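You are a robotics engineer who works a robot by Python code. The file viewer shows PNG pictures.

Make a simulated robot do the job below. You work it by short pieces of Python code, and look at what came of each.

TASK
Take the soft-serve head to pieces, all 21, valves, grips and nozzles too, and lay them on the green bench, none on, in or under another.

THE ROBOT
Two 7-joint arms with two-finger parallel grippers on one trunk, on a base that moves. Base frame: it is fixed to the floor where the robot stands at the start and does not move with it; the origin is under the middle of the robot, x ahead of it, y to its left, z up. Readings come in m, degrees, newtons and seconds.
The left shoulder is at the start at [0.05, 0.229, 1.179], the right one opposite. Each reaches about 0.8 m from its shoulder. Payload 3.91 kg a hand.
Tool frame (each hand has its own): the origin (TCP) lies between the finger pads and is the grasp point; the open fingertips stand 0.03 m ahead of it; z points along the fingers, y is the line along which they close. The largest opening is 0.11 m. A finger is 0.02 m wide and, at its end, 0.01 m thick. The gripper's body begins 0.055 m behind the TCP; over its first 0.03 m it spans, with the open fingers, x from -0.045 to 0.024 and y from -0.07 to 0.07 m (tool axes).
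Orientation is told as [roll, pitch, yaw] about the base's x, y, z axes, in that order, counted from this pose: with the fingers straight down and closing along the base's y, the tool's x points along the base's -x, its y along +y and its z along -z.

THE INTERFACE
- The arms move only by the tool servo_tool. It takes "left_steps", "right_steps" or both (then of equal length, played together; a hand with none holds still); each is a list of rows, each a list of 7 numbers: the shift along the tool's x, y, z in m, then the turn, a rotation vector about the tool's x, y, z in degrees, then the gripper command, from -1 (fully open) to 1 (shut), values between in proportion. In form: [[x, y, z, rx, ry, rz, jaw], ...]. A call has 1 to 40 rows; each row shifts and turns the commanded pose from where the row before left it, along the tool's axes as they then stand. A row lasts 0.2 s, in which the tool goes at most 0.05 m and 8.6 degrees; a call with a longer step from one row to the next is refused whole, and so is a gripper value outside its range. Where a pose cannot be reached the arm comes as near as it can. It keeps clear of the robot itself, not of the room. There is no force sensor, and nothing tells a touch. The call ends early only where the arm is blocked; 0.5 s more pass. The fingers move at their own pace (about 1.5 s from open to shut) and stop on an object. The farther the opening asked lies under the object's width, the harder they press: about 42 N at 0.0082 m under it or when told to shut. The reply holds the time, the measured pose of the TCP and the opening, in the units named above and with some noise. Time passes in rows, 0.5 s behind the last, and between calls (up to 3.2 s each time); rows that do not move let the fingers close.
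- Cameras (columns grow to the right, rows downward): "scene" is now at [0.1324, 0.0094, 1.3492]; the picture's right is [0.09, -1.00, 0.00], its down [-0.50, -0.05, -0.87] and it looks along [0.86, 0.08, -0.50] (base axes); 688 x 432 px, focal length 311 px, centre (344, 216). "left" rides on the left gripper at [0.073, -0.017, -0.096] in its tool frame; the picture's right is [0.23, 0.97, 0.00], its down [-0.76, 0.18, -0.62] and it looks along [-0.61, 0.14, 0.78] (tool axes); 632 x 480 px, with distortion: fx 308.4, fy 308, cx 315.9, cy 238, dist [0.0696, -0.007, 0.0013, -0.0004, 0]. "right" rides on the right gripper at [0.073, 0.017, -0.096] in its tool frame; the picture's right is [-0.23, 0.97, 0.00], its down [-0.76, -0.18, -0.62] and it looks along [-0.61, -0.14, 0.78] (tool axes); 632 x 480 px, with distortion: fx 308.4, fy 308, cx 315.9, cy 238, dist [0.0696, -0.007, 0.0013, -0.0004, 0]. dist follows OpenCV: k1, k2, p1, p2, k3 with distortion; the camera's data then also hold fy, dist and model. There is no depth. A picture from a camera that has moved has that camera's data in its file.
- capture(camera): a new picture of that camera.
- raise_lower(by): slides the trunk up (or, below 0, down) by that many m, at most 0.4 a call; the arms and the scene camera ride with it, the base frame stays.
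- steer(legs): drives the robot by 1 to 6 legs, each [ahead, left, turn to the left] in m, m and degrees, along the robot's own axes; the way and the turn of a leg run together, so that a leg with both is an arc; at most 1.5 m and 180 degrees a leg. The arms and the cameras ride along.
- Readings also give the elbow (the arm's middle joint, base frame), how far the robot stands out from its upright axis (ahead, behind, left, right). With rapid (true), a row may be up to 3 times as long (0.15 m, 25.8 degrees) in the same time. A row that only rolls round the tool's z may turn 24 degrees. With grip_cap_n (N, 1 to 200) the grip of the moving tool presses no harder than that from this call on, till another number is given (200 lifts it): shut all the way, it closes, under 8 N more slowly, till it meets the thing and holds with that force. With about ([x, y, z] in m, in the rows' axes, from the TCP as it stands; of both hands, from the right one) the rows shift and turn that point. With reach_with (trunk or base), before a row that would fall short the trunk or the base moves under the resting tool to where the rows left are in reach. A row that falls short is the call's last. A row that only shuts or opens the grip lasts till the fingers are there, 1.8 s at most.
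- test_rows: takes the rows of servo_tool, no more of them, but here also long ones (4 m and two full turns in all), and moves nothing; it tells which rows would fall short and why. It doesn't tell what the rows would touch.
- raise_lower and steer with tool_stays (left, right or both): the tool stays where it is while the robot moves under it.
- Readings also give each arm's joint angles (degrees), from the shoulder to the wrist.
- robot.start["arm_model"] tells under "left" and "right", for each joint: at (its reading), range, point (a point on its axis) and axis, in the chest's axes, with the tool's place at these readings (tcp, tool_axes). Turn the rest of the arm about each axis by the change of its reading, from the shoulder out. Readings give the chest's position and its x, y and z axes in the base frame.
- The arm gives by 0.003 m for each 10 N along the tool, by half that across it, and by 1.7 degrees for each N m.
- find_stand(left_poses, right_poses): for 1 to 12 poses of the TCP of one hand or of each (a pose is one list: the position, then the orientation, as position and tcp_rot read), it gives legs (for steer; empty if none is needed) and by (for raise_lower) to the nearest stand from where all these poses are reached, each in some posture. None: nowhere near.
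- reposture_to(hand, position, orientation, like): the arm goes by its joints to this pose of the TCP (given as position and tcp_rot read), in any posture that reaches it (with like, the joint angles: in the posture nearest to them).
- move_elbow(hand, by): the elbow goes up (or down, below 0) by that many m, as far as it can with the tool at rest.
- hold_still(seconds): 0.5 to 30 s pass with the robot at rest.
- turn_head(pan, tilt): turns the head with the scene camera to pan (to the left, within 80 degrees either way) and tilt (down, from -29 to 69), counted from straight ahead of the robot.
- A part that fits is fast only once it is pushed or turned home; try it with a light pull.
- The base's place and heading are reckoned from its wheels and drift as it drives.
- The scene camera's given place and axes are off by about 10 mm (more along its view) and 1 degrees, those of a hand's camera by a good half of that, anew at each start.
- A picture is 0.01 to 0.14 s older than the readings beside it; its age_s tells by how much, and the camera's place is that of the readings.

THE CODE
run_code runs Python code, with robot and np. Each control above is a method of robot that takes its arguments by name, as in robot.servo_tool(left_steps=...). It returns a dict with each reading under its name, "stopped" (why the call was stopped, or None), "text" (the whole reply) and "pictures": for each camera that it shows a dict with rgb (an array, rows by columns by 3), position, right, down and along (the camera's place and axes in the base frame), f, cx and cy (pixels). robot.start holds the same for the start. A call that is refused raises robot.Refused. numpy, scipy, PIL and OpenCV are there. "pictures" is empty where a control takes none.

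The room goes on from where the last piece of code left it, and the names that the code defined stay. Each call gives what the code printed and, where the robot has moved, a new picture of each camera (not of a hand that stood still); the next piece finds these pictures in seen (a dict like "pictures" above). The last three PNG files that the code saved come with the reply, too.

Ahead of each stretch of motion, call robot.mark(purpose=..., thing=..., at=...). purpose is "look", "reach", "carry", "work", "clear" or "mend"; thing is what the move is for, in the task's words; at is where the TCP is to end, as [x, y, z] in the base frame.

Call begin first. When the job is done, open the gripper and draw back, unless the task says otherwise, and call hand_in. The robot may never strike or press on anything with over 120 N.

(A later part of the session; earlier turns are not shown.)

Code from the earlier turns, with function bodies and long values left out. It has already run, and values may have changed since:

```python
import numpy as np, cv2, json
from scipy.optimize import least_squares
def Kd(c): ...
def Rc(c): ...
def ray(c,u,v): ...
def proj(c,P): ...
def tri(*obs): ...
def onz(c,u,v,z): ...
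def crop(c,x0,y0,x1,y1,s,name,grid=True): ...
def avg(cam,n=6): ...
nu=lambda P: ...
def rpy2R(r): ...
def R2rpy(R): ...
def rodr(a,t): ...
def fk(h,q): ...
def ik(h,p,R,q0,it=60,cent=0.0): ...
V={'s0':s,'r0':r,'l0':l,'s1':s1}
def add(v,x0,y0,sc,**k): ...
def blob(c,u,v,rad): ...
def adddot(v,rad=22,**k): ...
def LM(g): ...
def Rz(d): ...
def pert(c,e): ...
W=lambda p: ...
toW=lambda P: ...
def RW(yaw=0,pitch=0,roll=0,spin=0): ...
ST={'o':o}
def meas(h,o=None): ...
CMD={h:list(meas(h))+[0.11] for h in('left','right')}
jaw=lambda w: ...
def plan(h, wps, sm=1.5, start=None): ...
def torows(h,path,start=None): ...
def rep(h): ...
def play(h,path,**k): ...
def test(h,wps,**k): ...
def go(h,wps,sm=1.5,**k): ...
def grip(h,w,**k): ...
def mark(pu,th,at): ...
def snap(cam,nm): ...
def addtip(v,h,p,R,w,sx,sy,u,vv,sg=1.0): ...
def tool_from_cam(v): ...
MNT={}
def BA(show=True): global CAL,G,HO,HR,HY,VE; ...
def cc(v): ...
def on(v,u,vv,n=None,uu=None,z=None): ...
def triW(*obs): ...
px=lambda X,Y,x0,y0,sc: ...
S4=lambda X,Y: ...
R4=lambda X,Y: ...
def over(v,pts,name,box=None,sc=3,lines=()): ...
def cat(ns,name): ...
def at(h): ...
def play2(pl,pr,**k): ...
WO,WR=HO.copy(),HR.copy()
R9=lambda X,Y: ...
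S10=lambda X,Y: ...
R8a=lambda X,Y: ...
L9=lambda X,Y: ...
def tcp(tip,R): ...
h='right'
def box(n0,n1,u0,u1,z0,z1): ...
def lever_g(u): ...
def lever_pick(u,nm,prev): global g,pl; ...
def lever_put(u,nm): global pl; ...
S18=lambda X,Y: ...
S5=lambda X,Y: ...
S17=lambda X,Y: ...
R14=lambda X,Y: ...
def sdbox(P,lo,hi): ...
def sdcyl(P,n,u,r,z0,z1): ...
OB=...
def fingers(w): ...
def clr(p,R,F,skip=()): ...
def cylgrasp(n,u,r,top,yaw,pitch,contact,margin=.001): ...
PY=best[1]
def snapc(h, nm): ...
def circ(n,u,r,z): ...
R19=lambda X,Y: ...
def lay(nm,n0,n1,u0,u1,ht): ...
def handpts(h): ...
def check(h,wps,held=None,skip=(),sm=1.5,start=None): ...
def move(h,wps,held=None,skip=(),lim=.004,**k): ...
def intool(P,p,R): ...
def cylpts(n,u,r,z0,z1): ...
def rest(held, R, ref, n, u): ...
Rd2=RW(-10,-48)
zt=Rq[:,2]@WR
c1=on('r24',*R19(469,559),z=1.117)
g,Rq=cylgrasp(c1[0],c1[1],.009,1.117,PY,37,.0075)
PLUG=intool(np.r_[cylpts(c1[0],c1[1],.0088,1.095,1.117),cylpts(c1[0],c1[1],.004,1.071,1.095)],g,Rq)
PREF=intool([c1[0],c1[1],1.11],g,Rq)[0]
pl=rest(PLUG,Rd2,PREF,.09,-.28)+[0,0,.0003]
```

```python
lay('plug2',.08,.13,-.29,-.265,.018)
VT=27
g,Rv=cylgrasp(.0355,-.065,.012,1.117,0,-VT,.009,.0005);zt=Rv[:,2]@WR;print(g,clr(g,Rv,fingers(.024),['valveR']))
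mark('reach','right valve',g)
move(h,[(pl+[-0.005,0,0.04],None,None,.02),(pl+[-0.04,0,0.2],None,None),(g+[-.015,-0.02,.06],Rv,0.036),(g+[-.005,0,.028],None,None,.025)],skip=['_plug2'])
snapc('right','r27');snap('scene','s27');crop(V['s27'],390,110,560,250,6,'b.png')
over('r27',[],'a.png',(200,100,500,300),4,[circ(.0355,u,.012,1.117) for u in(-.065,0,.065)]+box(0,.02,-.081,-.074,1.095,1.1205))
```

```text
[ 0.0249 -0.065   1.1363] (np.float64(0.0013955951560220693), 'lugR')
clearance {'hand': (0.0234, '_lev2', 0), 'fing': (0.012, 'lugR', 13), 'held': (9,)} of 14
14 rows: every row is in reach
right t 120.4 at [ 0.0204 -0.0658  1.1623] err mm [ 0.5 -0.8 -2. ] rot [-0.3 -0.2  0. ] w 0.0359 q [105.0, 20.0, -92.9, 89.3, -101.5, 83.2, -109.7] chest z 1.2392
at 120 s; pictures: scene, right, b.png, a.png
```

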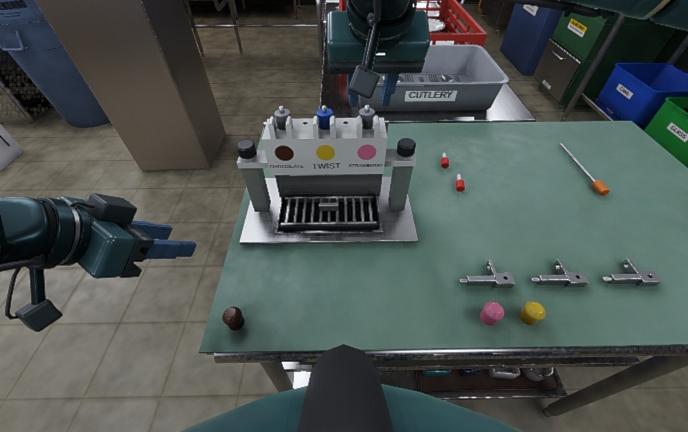

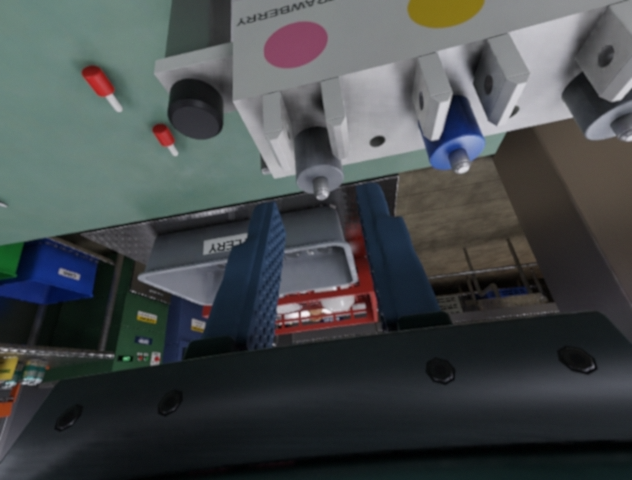

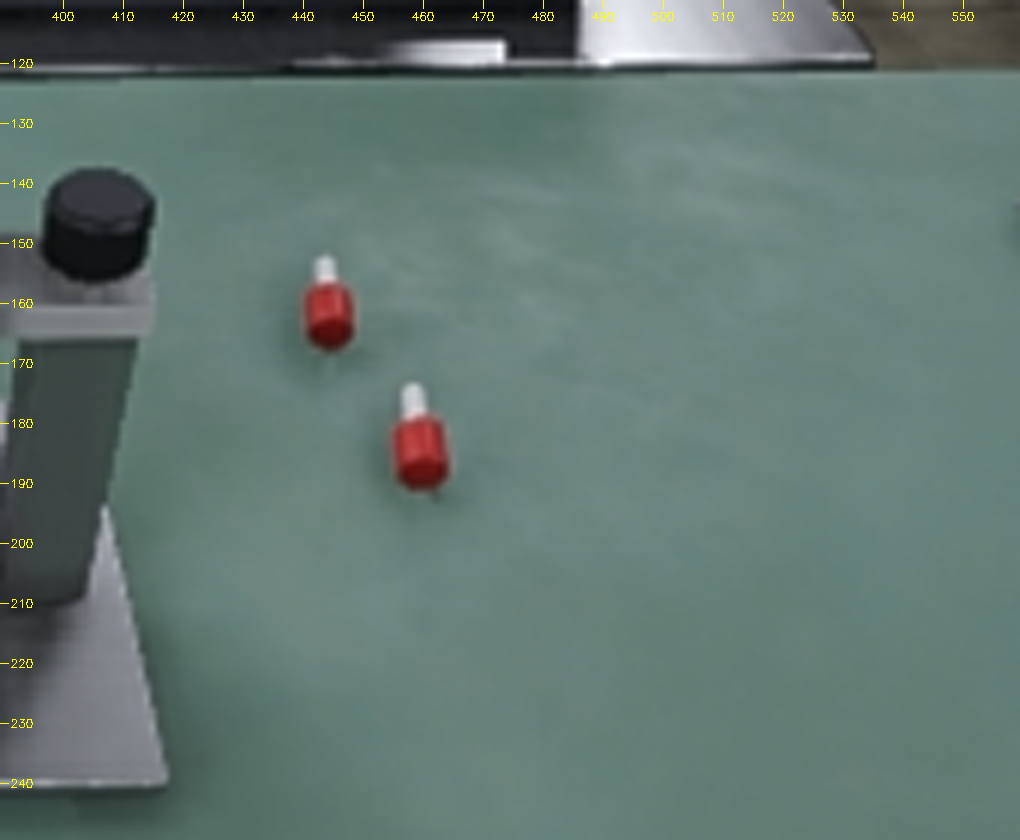

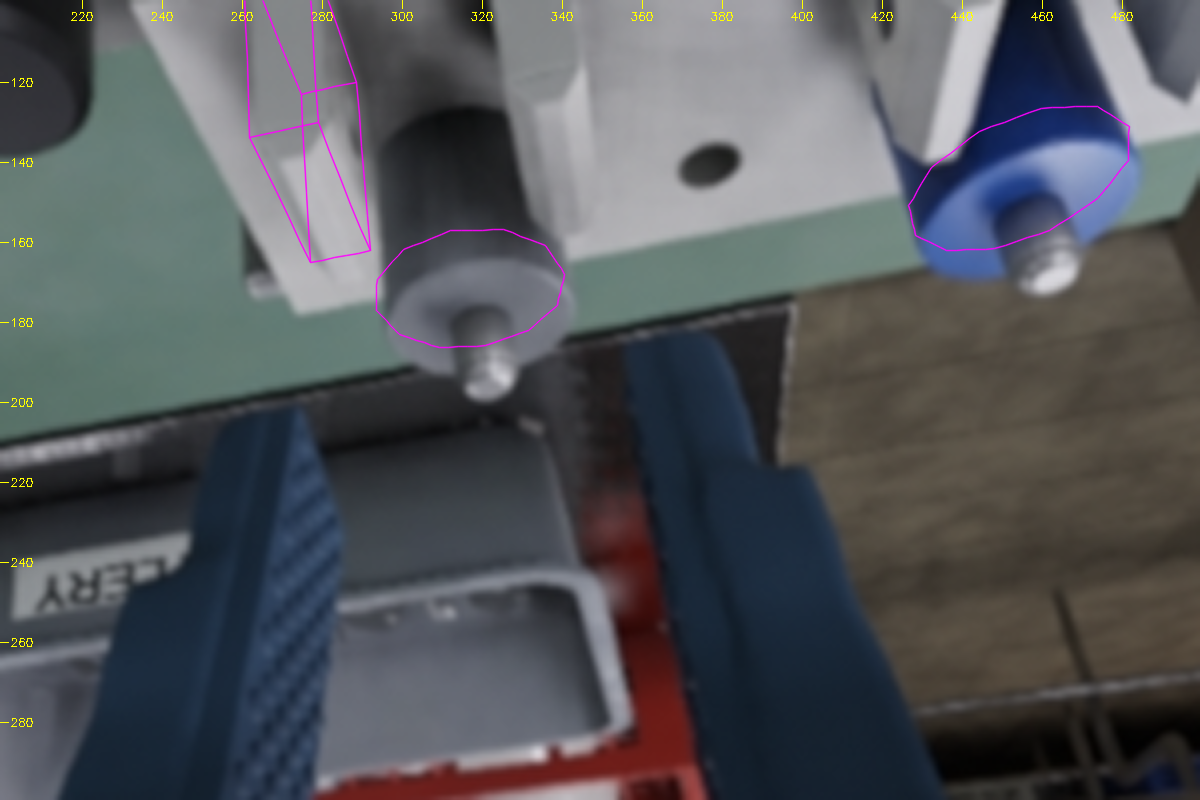

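```python
def reg(v,obs,rot=.15,tr=.003):
    # obs: (point in work frame,u,v); gives the camera's shift in the work frame
    c=cc(v);P=np.array([W(o[0]) for o in obs]);uv=np.array([o[1:3] for o in obs])
    f=lambda e:np.r_[(proj(pert(c,e),P)-uv).ravel()/.7,e[:3]/tr,e[3:]/rot]
    so=least_squares(f,np.zeros(6),x_scale='jac');e=so.x;d=(Rc(c)@e[:3])@WR
    print(v,'camera shift mm',(d*1e3).round(1),'rot',e[3:].round(2),'res',(f(e)[:2*len(obs)]*.7).round(1));VE[v]=VE.get(v,0)+e;return d
L=LM(G);crop(V['r27'],140,10,420,210,4,'a.png')
dp=blob(V['r27'],296,45,45);print(dp,proj(cc('r27'),W(L['dR'])),proj(cc('r27'),W(L['fTR'])),proj(cc('r27'),W(L['nR'])),proj(cc('r27'),W([.043,-.0325,1.0947])))
```

```text
(np.float64(295.1891958389279), np.float64(44.280087330869016)) [[292.4278  38.2095]] [[229.4221  94.198 ]] [[193.1174 116.7408]] [[374.8725 135.2691]]
at 120 s; pictures: a.png
```

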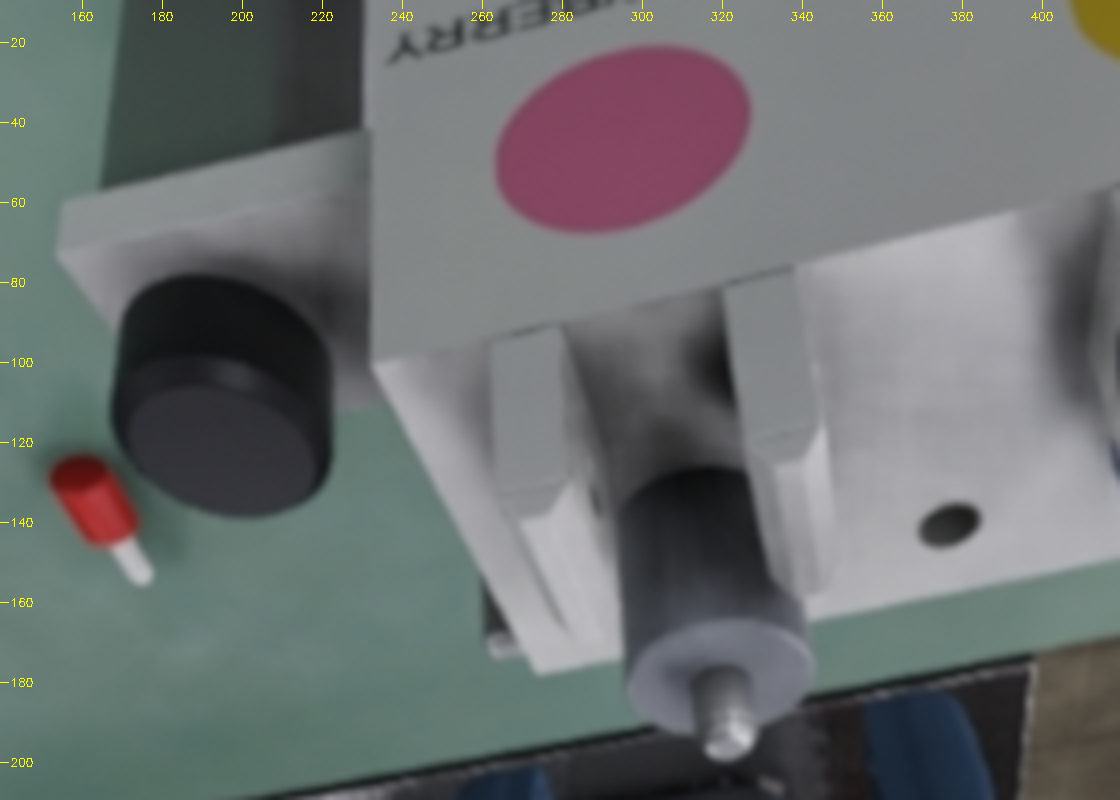

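```python
A27=lambda X,Y:px(X,Y,140,10,4)
d=reg('r27',[(L['dR'],dp[0],dp[1]+1.0),(L['fTR'],*A27(372,366)),(L['nR'],*A27(223,450)),([.043,-.0325,1.0947],*A27(950,526))])
def offs(h,v):
    p,R,_=CMD[h];c0=p+R@MNT[h][:3];Rm=R@MNT[h][3:].reshape(3,3);c0=c0+Rm@CAL[v[0]][:3]
    c=cc(v);tipcam=Rc(pert(dict(position=np.zeros(3),right=MNT[h][3:].reshape(3,3)[:,0],down=MNT[h][3:].reshape(3,3)[:,1],along=MNT[h][3:].reshape(3,3)[:,2]),CAL[v[0]]))
    cam_t=MNT[h][:3]+MNT[h][3:].reshape(3,3)@CAL[v[0]][:3]
    tip=c['position']+Rc(c)@tipcam.T@(np.array([0,0,.03])-cam_t)
    return (tip-(p+R@[0,0,.03]))@WR
of=offs(h,'r27');print('tip offset',of,'valve top',on('r27',*A27(720,677),n=.0355),'lug ridge',on('r27',*A27(530,517),n=0))
go(h,[(g-of*0.8,None,None,.012)],sm=1)
snapc('right','r28');crop(V['r28'],200,40,460,280,4,'a.png')
```

```text
r27 camera shift mm [-1.5 -0.7 -2.5] rot [ 0.04  0.01 -0.01] res [-0.  -0.1 -0.1  0.2  0.1 -0.2 -0.  -0.1]
tip offset [-0.     -0.0019 -0.0014] valve top [ 0.0355 -0.0648  1.1172] lug ridge [ 0.    -0.078  1.12 ]
right t 121.5 at [ 0.0256 -0.0634  1.1362] err mm [ 0.7  0.1 -1.2] rot [-0.3 -0.2  0. ] w 0.0359 q [102.5, 19.7, -94.5, 89.1, -104.0, 80.8, -108.9] chest z 1.2392
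at 122 s; pictures: scene, right, a.png
```

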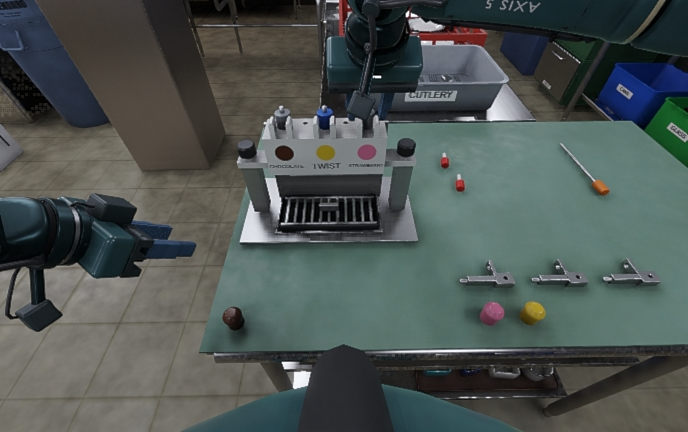

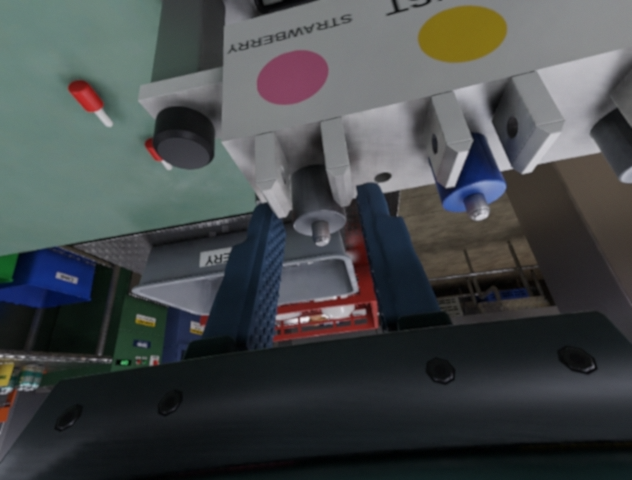

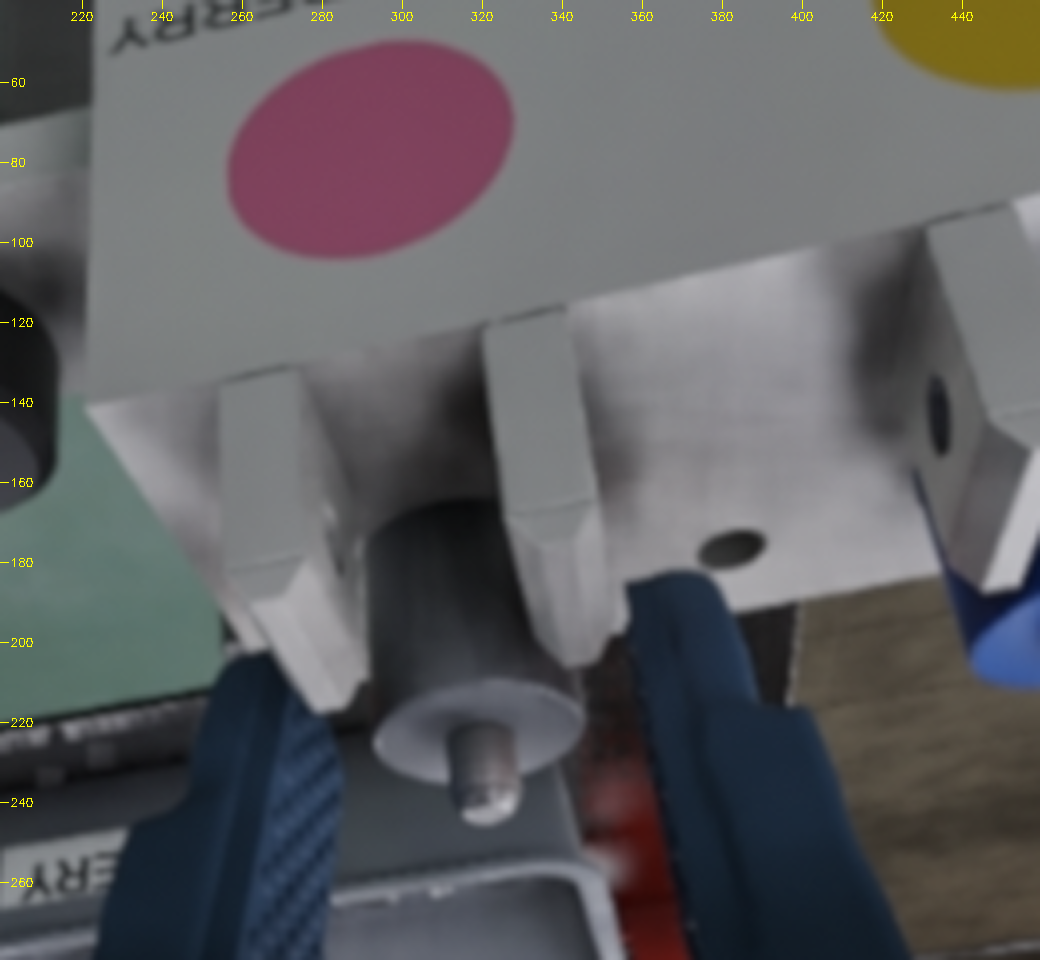

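```python
A28=lambda X,Y:px(X,Y,200,40,4)
dp=blob(V['r28'],292,77,48);dy=blob(V['r28'],462,34,55)
reg('r28',[(L['dR'],dp[0],dp[1]+1.3),(L['fTR'],*A28(85,406)),([.043,-.0325,1.0947],*A28(732,549)),([.0355,-.065,1.117],*A28(479,732))])
of=offs(h,'r28');gt=at(h)+of;print('true tcp',gt,'planned',g)
for k,u in zip('RCL',(-.065,0,.065)):
    OB['lug'+k]=lambda P,u=u:np.minimum(sdbox(P,[0,u+.009,1.09],[.020,u+.016,1.1205]),sdbox(P,[0,u-.016,1.09],[.020,u-.009,1.1205]))
cl=clr(gt,Rv,fingers(.024),['valveR']);print(cl)
assert cl[0]>0.0005
grip(h,0);assert .02<ST['o']['right_width']<.026
g1=at(h)
mark('work','right valve',g1+[0,0,.015])
go(h,[(g1+[0,0,.015],None,None,.005)],sm=1)
snapc('right','r29');crop(V['r29'],200,40,460,280,4,'a.png')
```

```text
r28 camera shift mm [-1.2 -0.2 -2.1] rot [ 0.06  0.03 -0.08] res [-0.2 -0.7  0.1  1.2  0.3  0.2 -0.2 -0.8]
true tcp [ 0.0254 -0.0651  1.1357] planned [ 0.0249 -0.065   1.1363]
(np.float64(0.0022044617107108665), 'lugR')
right t 122.3 at [ 0.0257 -0.0633  1.1363] err mm [ 0.8  0.2 -1.1] rot [-0.3 -0.2  0. ] w 0.0224 q [102.5, 19.7, -94.5, 89.1, -104.0, 80.8, -108.9] chest z 1.2392 
right t 123.4 at [ 0.0264 -0.0639  1.1517] err mm [ 1.5 -0.4 -0.7] rot [-0.3 -0.2  0. ] w 0.0224 q [103.8, 19.5, -93.5, 88.4, -102.7, 82.1, -109.8] chest z 1.2392
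at 123 s; pictures: scene, right, a.png
```

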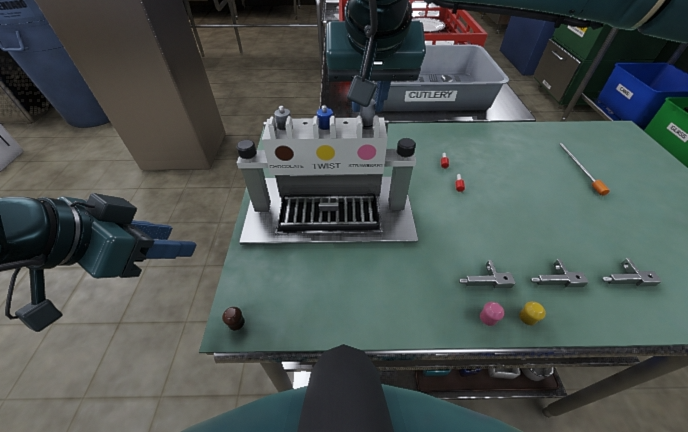

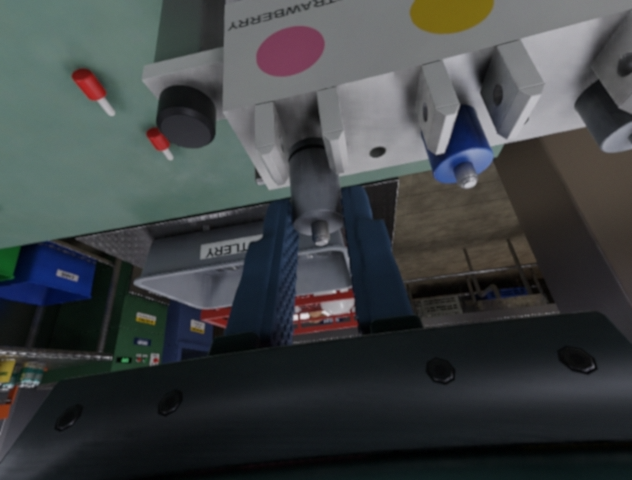

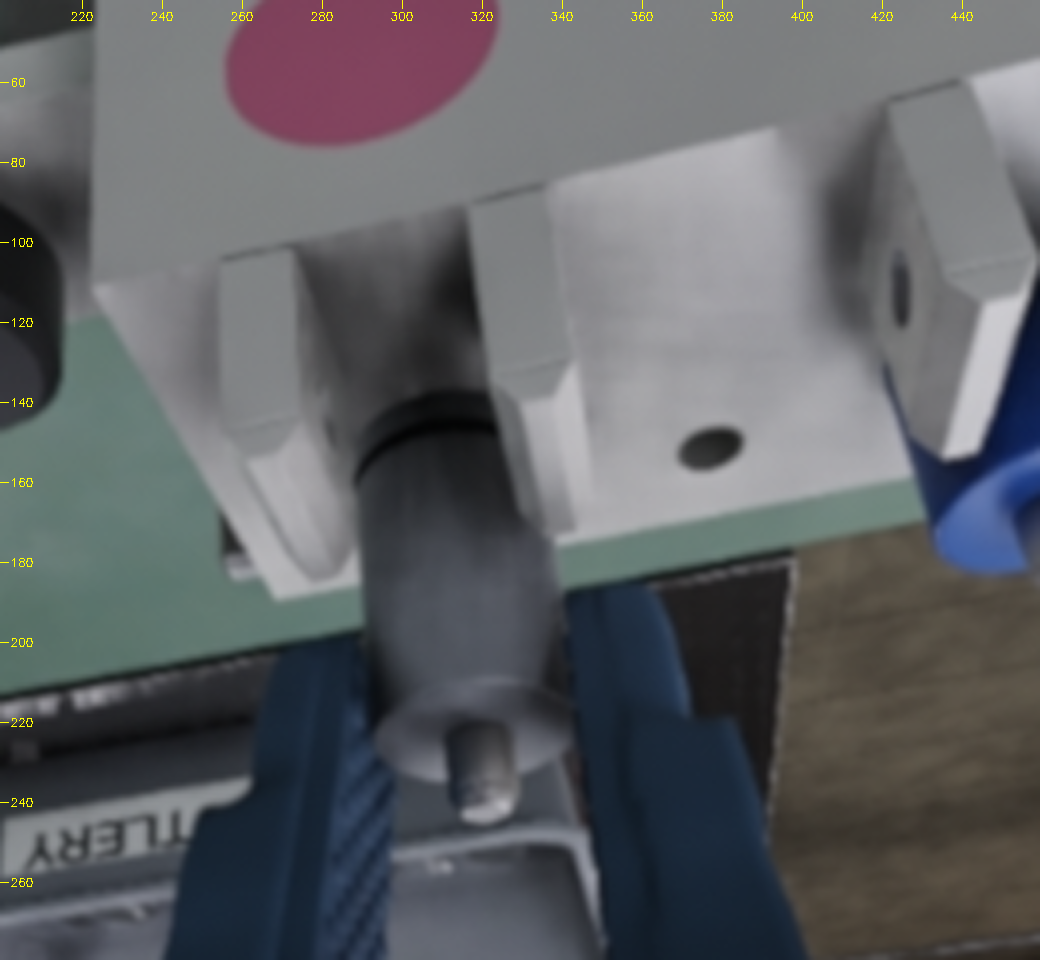

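```python
go(h,[(g1+[0,0,.09],None,None,.016)],sm=1)
snapc('right','r30');snap('scene','s30');crop(V['r30'],200,20,460,280,4,'a.png');crop(V['s30'],300,20,430,150,7,'b.png')
```

```text
right t 125.0 at [ 0.0253 -0.0644  1.2262] err mm [ 0.4 -0.9 -1.2] rot [-0.3 -0.2  0. ] w 0.0224 q [110.0, 17.9, -89.1, 82.9, -96.8, 88.1, -114.9] chest z 1.2392
at 125 s; pictures: scene, right, a.png, b.png
```

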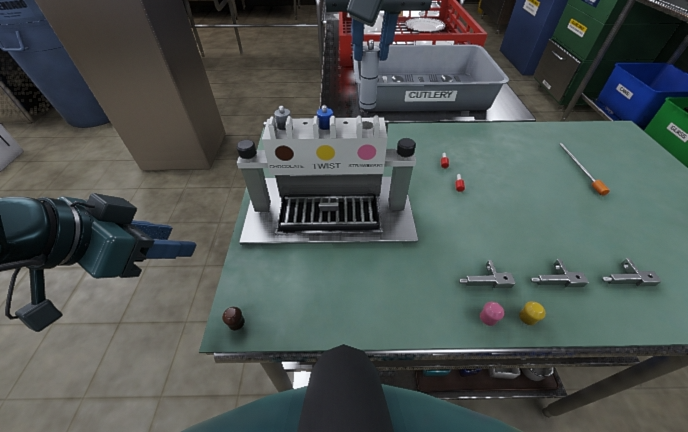

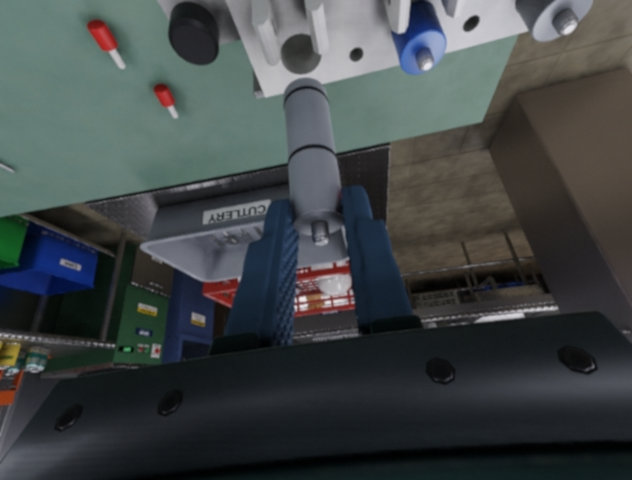

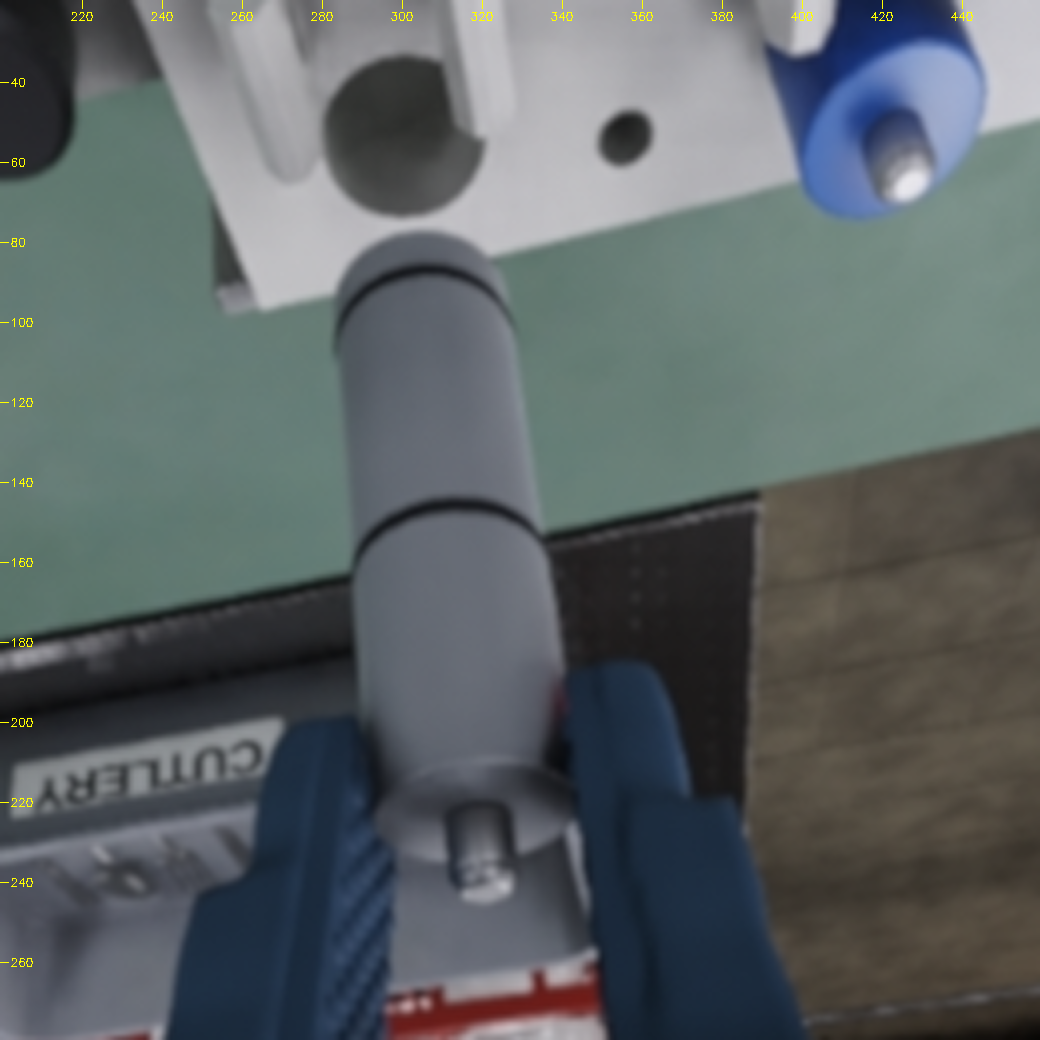

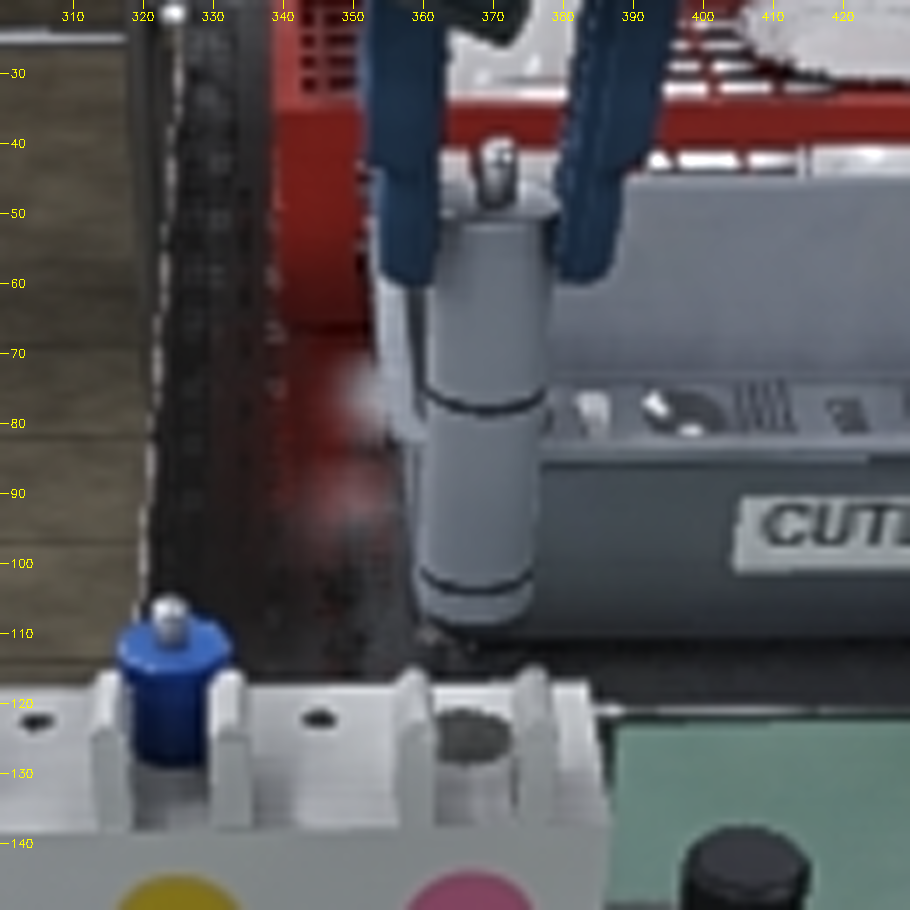

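```python
del OB['valveR']
print('valve bottom',on('s30',*px(476,628,300,20,7),n=.0235),on('r30',*px(421,230,200,20,4),n=.0235))
def valvepts(u,gt): return intool(cylpts(.0355,u,.0122,1.117-.076,1.117),gt,Rv),intool([.0355,u,1.11],gt,Rv)[0]
VP,VREF=valvepts(-.065,gt)
def simq(h,wps,q0=None,sm=1.5):
    o=ST['o'];q=np.array(q0 if q0 is not None else o[h+'_joint angles']);C=np.array(o['chest position']);Rch=Rz(o['robot x, y, heading'][2]);out=[]
    for p,R,w in plan(h,wps,sm):
        q,e=ik(h,Rch.T@(p-C),Rch.T@R,q);out.append(np.r_[q.round(0),e*1e3])
    return np.array(out)
for yaw in(-150,-165,-180):
    Rd3=RW(yaw,62);pl=rest(VP,Rd3,VREF,.15,-.49)
    wp=[([0.02,-0.17,1.25],RW(-15,-20),None),([0.06,-0.36,1.15],RW(-90,30),None),(pl+[0,0,.06],Rd3,None),(pl+[0,0,.012],None,None,.03),(pl,None,None,.005)]
    check(h,wp,VP);test(h,wp);print(simq(h,wp)[::4])
```

```text
valve bottom [ 0.0235 -0.0651  1.1281] [ 0.0235 -0.0617  1.1318]
lowest part/finger -0.024 -0.0225
clearance {'hand': (-0.0039, '_pin', 28), 'fing': (0.035, '_pin', 28), 'held': (0.0152, 'lugR', 0)} of 29
29 rows: right hand would fall short: row 29 (row 29: the arm is stretched; short by 0.003 m and 0.0 degrees; the last pose is in reach with the trunk moved by -0.05 m; with reach_with the robot looks for a place from which the rows are in reach)
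[[ 110.       19.      -89.       83.      -96.       89.     -114.        0.0008]
 [ 110.       31.      -88.       79.      -87.       98.     -108.        0.0018]
 [ 105.       38.      -86.       68.      -79.       98.      -97.        0.0025]
 [  99.       41.      -84.       54.      -70.       98.      -88.        0.0055]
 [  89.       48.      -80.       46.      -61.       87.      -80.        0.0075]
 [  74.       54.      -74.       44.      -51.       62.      -77.        0.0179]
 [  60.       46.      -63.       28.      -37.       49.      -87.        0.1486]
 [  62.       36.      -61.        8.      -35.       56.      -97.        1.8698]]
lowest part/finger -0.024 -0.0225
clearance {'hand': (-0.0078, '_pin', 29), 'fing': (0.0455, '_pin', 29), 'held': (0.0153, 'lugR', 0)} of 30
30 rows: every row is in reach
[[ 110.       19.      -89.       83.      -96.       89.     -114.        0.0008]
 [ 110.       32.      -88.       79.      -87.       98.     -107.        0.0019]
 [ 104.       38.      -86.       68.      -78.       98.      -96.        0.0028]
 [  98.       42.      -84.       53.      -69.       98.      -87.        0.0064]
 [  89.       50.      -80.       51.      -62.       83.      -76.        0.0039]
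 [  75.       59.      -77.       59.      -56.       52.      -64.        0.0076]
 [  61.       59.      -73.       58.      -48.       23.      -58.        0.0233]
 [  51.       52.      -63.       48.      -41.       22.      -71.        0.1182]]
lowest part/finger -0.024 -0.0225
clearance {'hand': (0.0101, 'bench', 31), 'fing': (0.0573, '_pin', 31), 'held': (0.0153, 'lugR', 0)} of 32
32 rows: every row is in reach
[[ 110.       19.      -89.       83.      -96.       89.     -114.        0.0008]
 [ 110.       32.      -88.       79.      -87.       98.     -107.        0.0019]
 [ 104.       38.      -86.       68.      -78.       98.      -96.        0.0027]
 [  98.       42.      -84.       53.      -69.       98.      -87.        0.0062]
 [  90.       50.      -81.       53.      -63.       83.      -73.        0.0041]
 [  79.       61.      -80.       66.      -63.       52.      -55.        0.0088]
 [  74.       64.      -89.       71.      -77.       18.      -22.        0.0109]
 [  57.       57.      -77.       63.     -140.        8.       43.        0.005 ]]
at 125 s; pictures: scene
```

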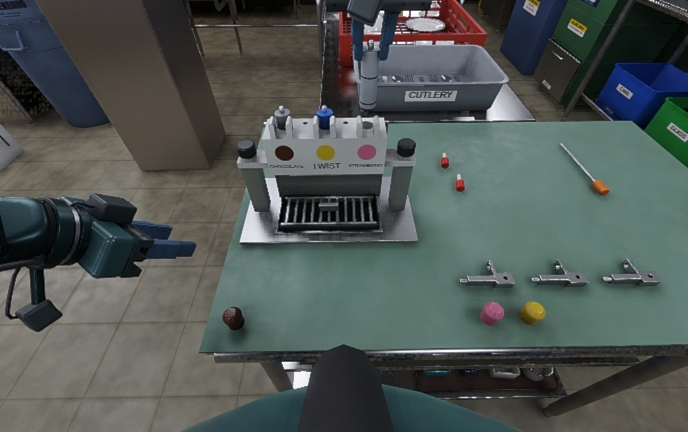

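```python
Rd3=RW(-160,62)
def valve_wp(n,u):
    global pl
    pl=rest(VP,Rd3,VREF,n,u)+[0,0,.0003];p=at(h)
    return [([0.0,-0.17,1.25],RW(-25,-15),None),(pl+[0,0,.06],Rd3,None),(pl+[0,0,.012],None,None,.03),(pl,None,None,.005)]
wp=valve_wp(.11,-.465);r_=check(h,wp,VP);print(simq(h,wp)[::4])
assert r_['held'][0]>.008
mark('carry','right valve',pl)
move(h,wp,VP,lim=.007)
snapc('right','r31');snap('scene','s31');crop(V['s31'],440,110,688,260,4,'b.png')
```

```text
lowest part/finger -0.024 -0.0225
clearance {'hand': (0.0104, 'bench', 27), 'fing': (0.0659, '_pin', 27), 'held': (0.0144, 'lugR', 0)} of 28
[[ 110.       19.      -89.       83.      -96.       90.     -114.        0.1709]
 [ 112.       31.      -88.       83.      -86.      100.      -99.        0.0022]
 [ 102.       46.      -85.       88.      -85.       86.      -82.        0.0027]
 [  92.       59.      -83.       89.      -82.       67.      -70.        0.0041]
 [  80.       67.      -82.       85.      -74.       46.      -60.        0.008 ]
 [  66.       69.      -79.       77.      -58.       26.      -57.        0.0218]
 [  48.       62.      -66.       64.      -38.       19.      -71.        0.0122]]
clearance {'hand': (0.0104, 'bench', 27), 'fing': (0.0659, '_pin', 27), 'held': (0.0144, 'lugR', 0)} of 28
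28 rows: every row is in reach
right t 130.8 at [ 0.086  -0.4757  0.9235] err mm [ 0.1 -2.  -0.8] rot [-0.2 -0.1 -0.4] w 0.0224 q [45.5, 59.9, -63.2, 62.3, -38.0, 19.5, -73.4] chest z 1.2378
at 131 s; pictures: scene, right, b.png
```

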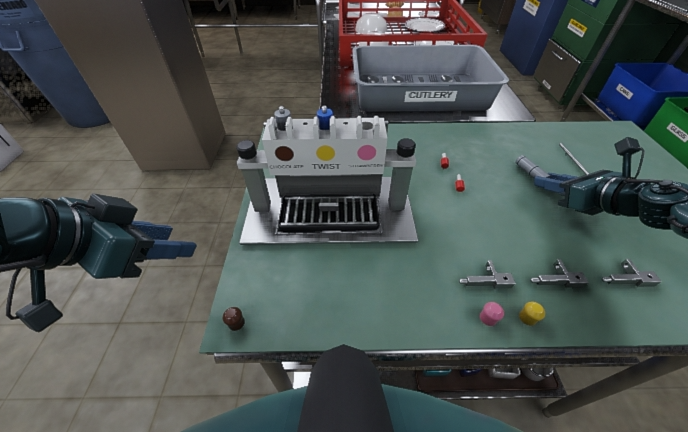

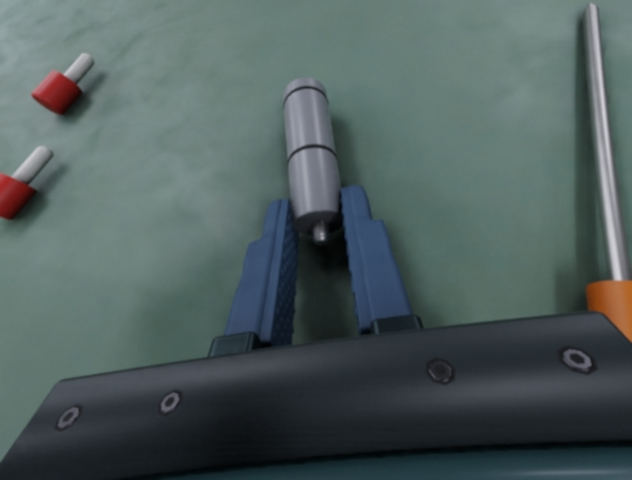

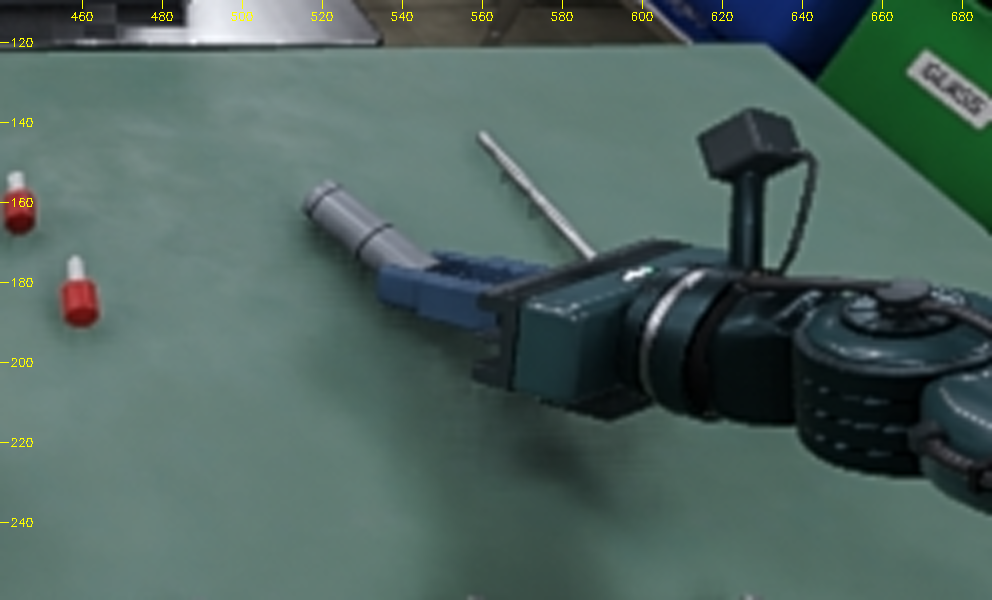

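```python
mark('clear','right valve',pl+[0,0,0.06]);grip(h,0.030)
snapc('right','r32');crop(V['r31'],250,60,390,280,3,'a.png');crop(V['r32'],250,60,390,280,3,'b.png');cat(['a.png','b.png'],'c.png')
def valve_in(u,nm):
    global g
    g,_=cylgrasp(.0355,u,.012,1.117,0,-VT,.0105,.0005);mark('reach',nm,g)
    move(h,[(pl+[0,0,0.04],None,None,.02),([-0.01,u*.5-0.13,1.21],RW(-25,-15),0.036),(g+[-.008,0,.05],Rv,None),(g+[-.003,0.001,.022],None,None,.025)],lim=.007)
valve_in(0,'middle valve')
snapc('right','r33');snap('scene','s33');crop(V['s33'],440,110,688,260,4,'b.png');crop(V['r33'],200,10,460,230,4,'a.png')
```

```text
right t 131.4 at [ 0.0861 -0.4755  0.9236] err mm [ 0.1 -1.9 -0.7] rot [-0.2 -0.1 -0.4] w 0.0305 q [45.5, 59.9, -63.2, 62.2, -38.1, 19.5, -73.4] chest z 1.2378 
clearance {'hand': (0.0169, '_pin', 0), 'fing': (0.0089, 'lugC', 26), 'held': (9,)} of 27
27 rows: every row is in reach
right t 137.3 at [ 0.0235 -0.0003  1.156 ] err mm [ 1.6 -1.3 -0.8] rot [-0.1  0.3 -0.2] w 0.0355 q [105.5, 8.3, -94.7, 79.2, -99.8, 82.0, -107.8] chest z 1.2356
at 137 s; pictures: scene, right, c.png, b.png, a.png
```

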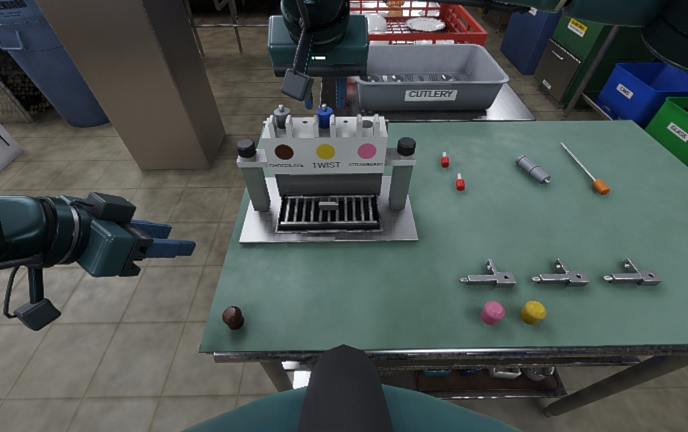

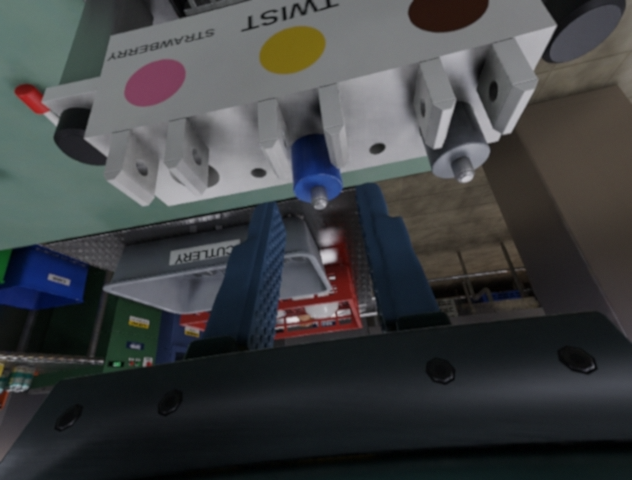

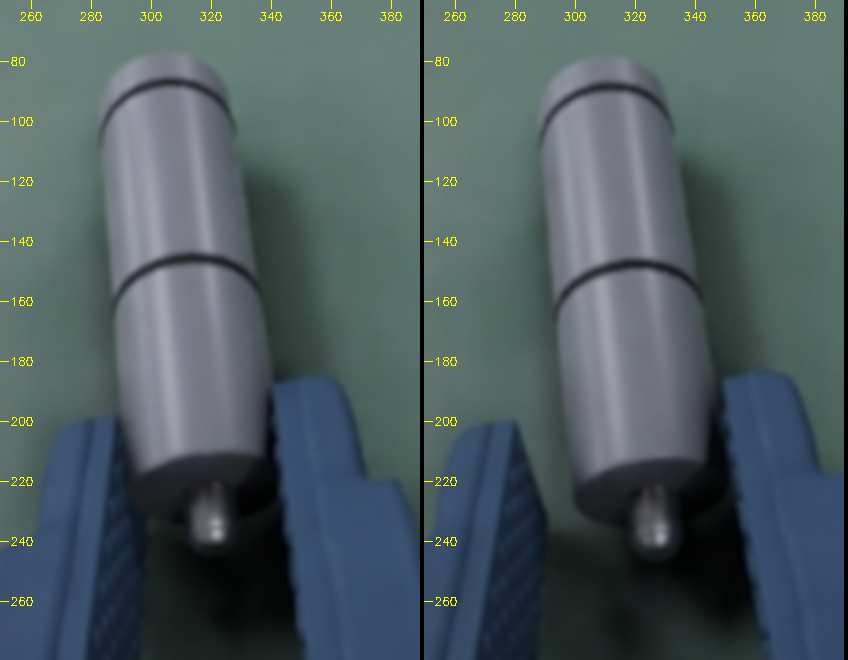

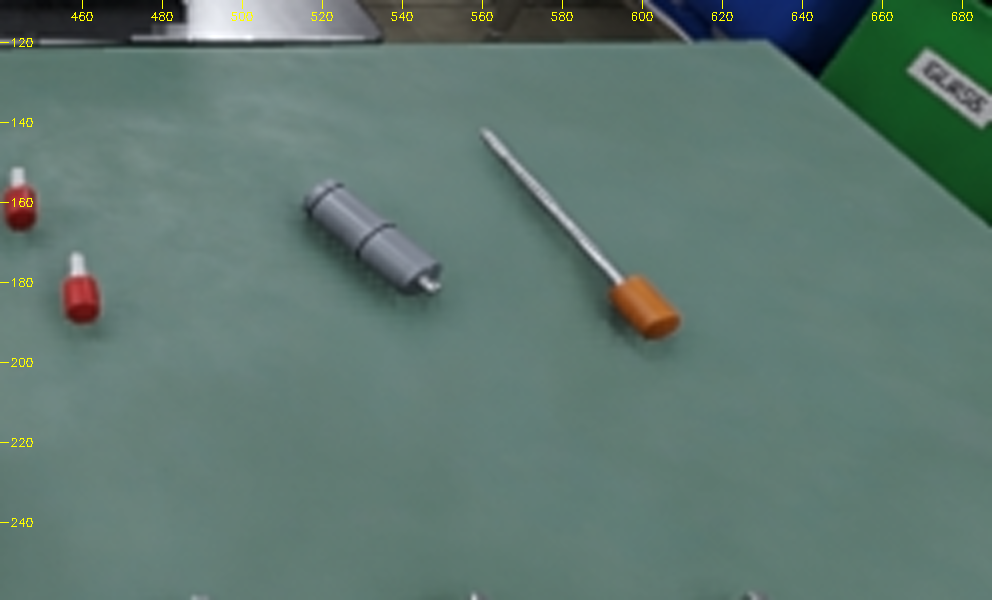

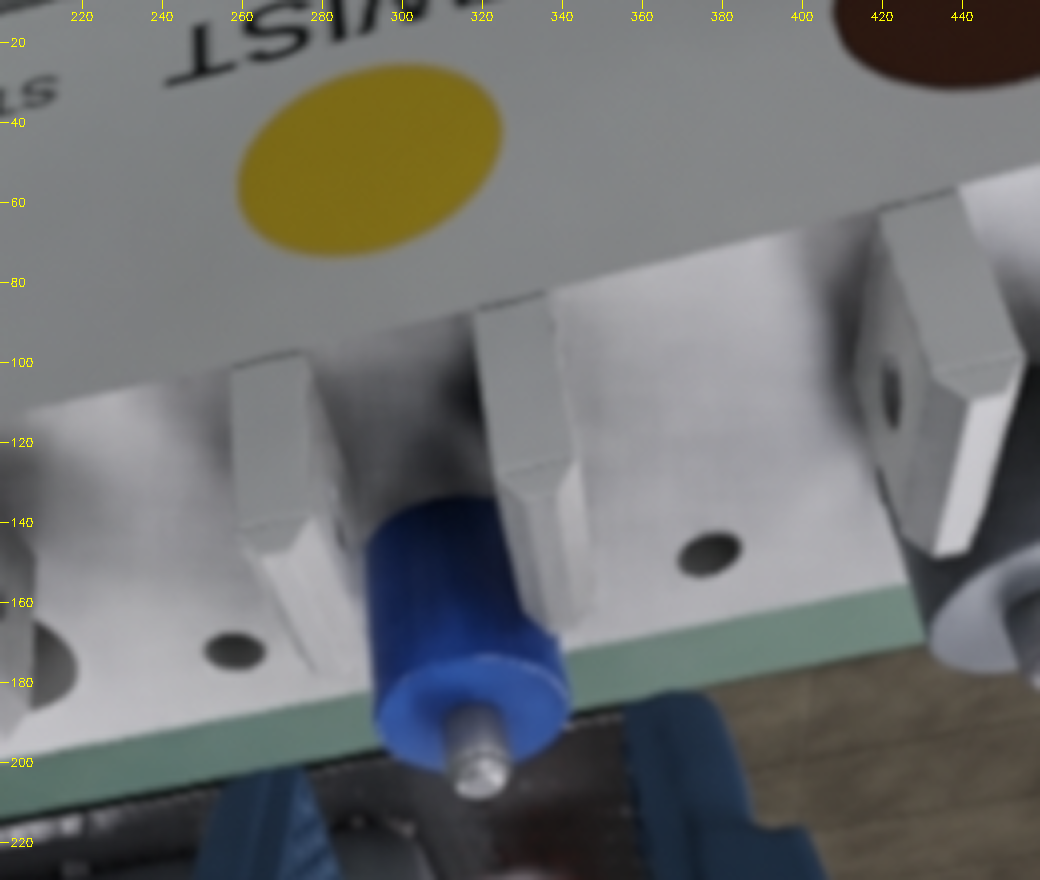

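```python
def laycyl(nm,a,b,r):
    a,b=np.array(a),np.array(b)
    def f(P):
        t=np.clip((P-a)@(b-a)/((b-a)@(b-a)),0,1);return np.linalg.norm(P-a-t[:,None]*(b-a),axis=1)-r
    OB['_'+nm]=f
S33=lambda X,Y:px(X,Y,440,110,4)
a_,b_=on('s33',*S33(424,278),z=.912),on('s33',*S33(322,198),z=.912);print(a_,b_);laycyl('v1',a_,b_,.012)
print('pin',on('s33',*S33(655,320),z=.909),on('s33',*S33(486,133),z=.904),'plugs',on('s33',*S33(81,300),z=.909),on('s33',*S33(20,208),z=.909))
A33=lambda X,Y:px(X,Y,200,10,4);dy=blob(V['r33'],292,50,48);dp=blob(V['r33'],155,82,45)
reg('r33',[(L['dC'],dy[0],dy[1]+1.2),(L['dR'],dp[0]+.8,dp[1]+1),([.043,-.0325,1.0947],*A33(234,651)),([.043,.0325,1.0947],*A33(709,554)),([.0355,0,1.117],*A33(473,713))])
of=offs(h,'r33');print(of)
go(h,[(g-of,None,None,.012)],sm=1)
grip(h,0);assert .02<ST['o']['right_width']<.026
g1=at(h);mark('work','middle valve',g1+[0,0,.1])
go(h,[(g1+[0,0,.012],None,None,.006),(g1+[0,0,.1],None,None,.016)],sm=1)
snapc('right','r34');snap('scene','s34');crop(V['s34'],260,10,400,150,6,'b.png')
```

```text
[ 0.104  -0.4707  0.912 ] [ 0.1753 -0.4431  0.912 ]
pin [ 0.0715 -0.5806  0.909 ] [ 0.2491 -0.5797  0.904 ] plugs [ 0.0935 -0.2808  0.909 ] [ 0.1735 -0.2665  0.909 ]
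r33 camera shift mm [-1.3 -1.4 -1.7] rot [ 0.   -0.02  0.02] res [ 0.2  0.1 -0.1 -0.  -0.   0.1  0.2  0.1 -0.3 -0.3]
[ 0.0006 -0.0018 -0.0008]
right t 138.3 at [0.0258 0.0017 1.1343] err mm [ 1.4 -0.2 -1.3] rot [-0.1  0.3 -0.2] w 0.0355 q [103.7, 8.2, -96.0, 79.7, -101.5, 80.3, -106.7] chest z 1.2356 
right t 139.1 at [0.0239 0.0017 1.1345] err mm [-0.4 -0.1 -1.1] rot [ 0. -0. -0.] w 0.0224 q [103.7, 8.3, -96.1, 80.0, -101.8, 80.1, -106.4] chest z 1.2356 
right t 141.4 at [0.0238 0.0029 1.2339] err mm [-0.5  1.1 -1.7] rot [ 0. -0. -0.] w 0.0224 q [112.0, 6.1, -90.1, 72.2, -94.6, 88.0, -113.7] chest z 1.2356
at 141 s; pictures: scene, right, b.png
```

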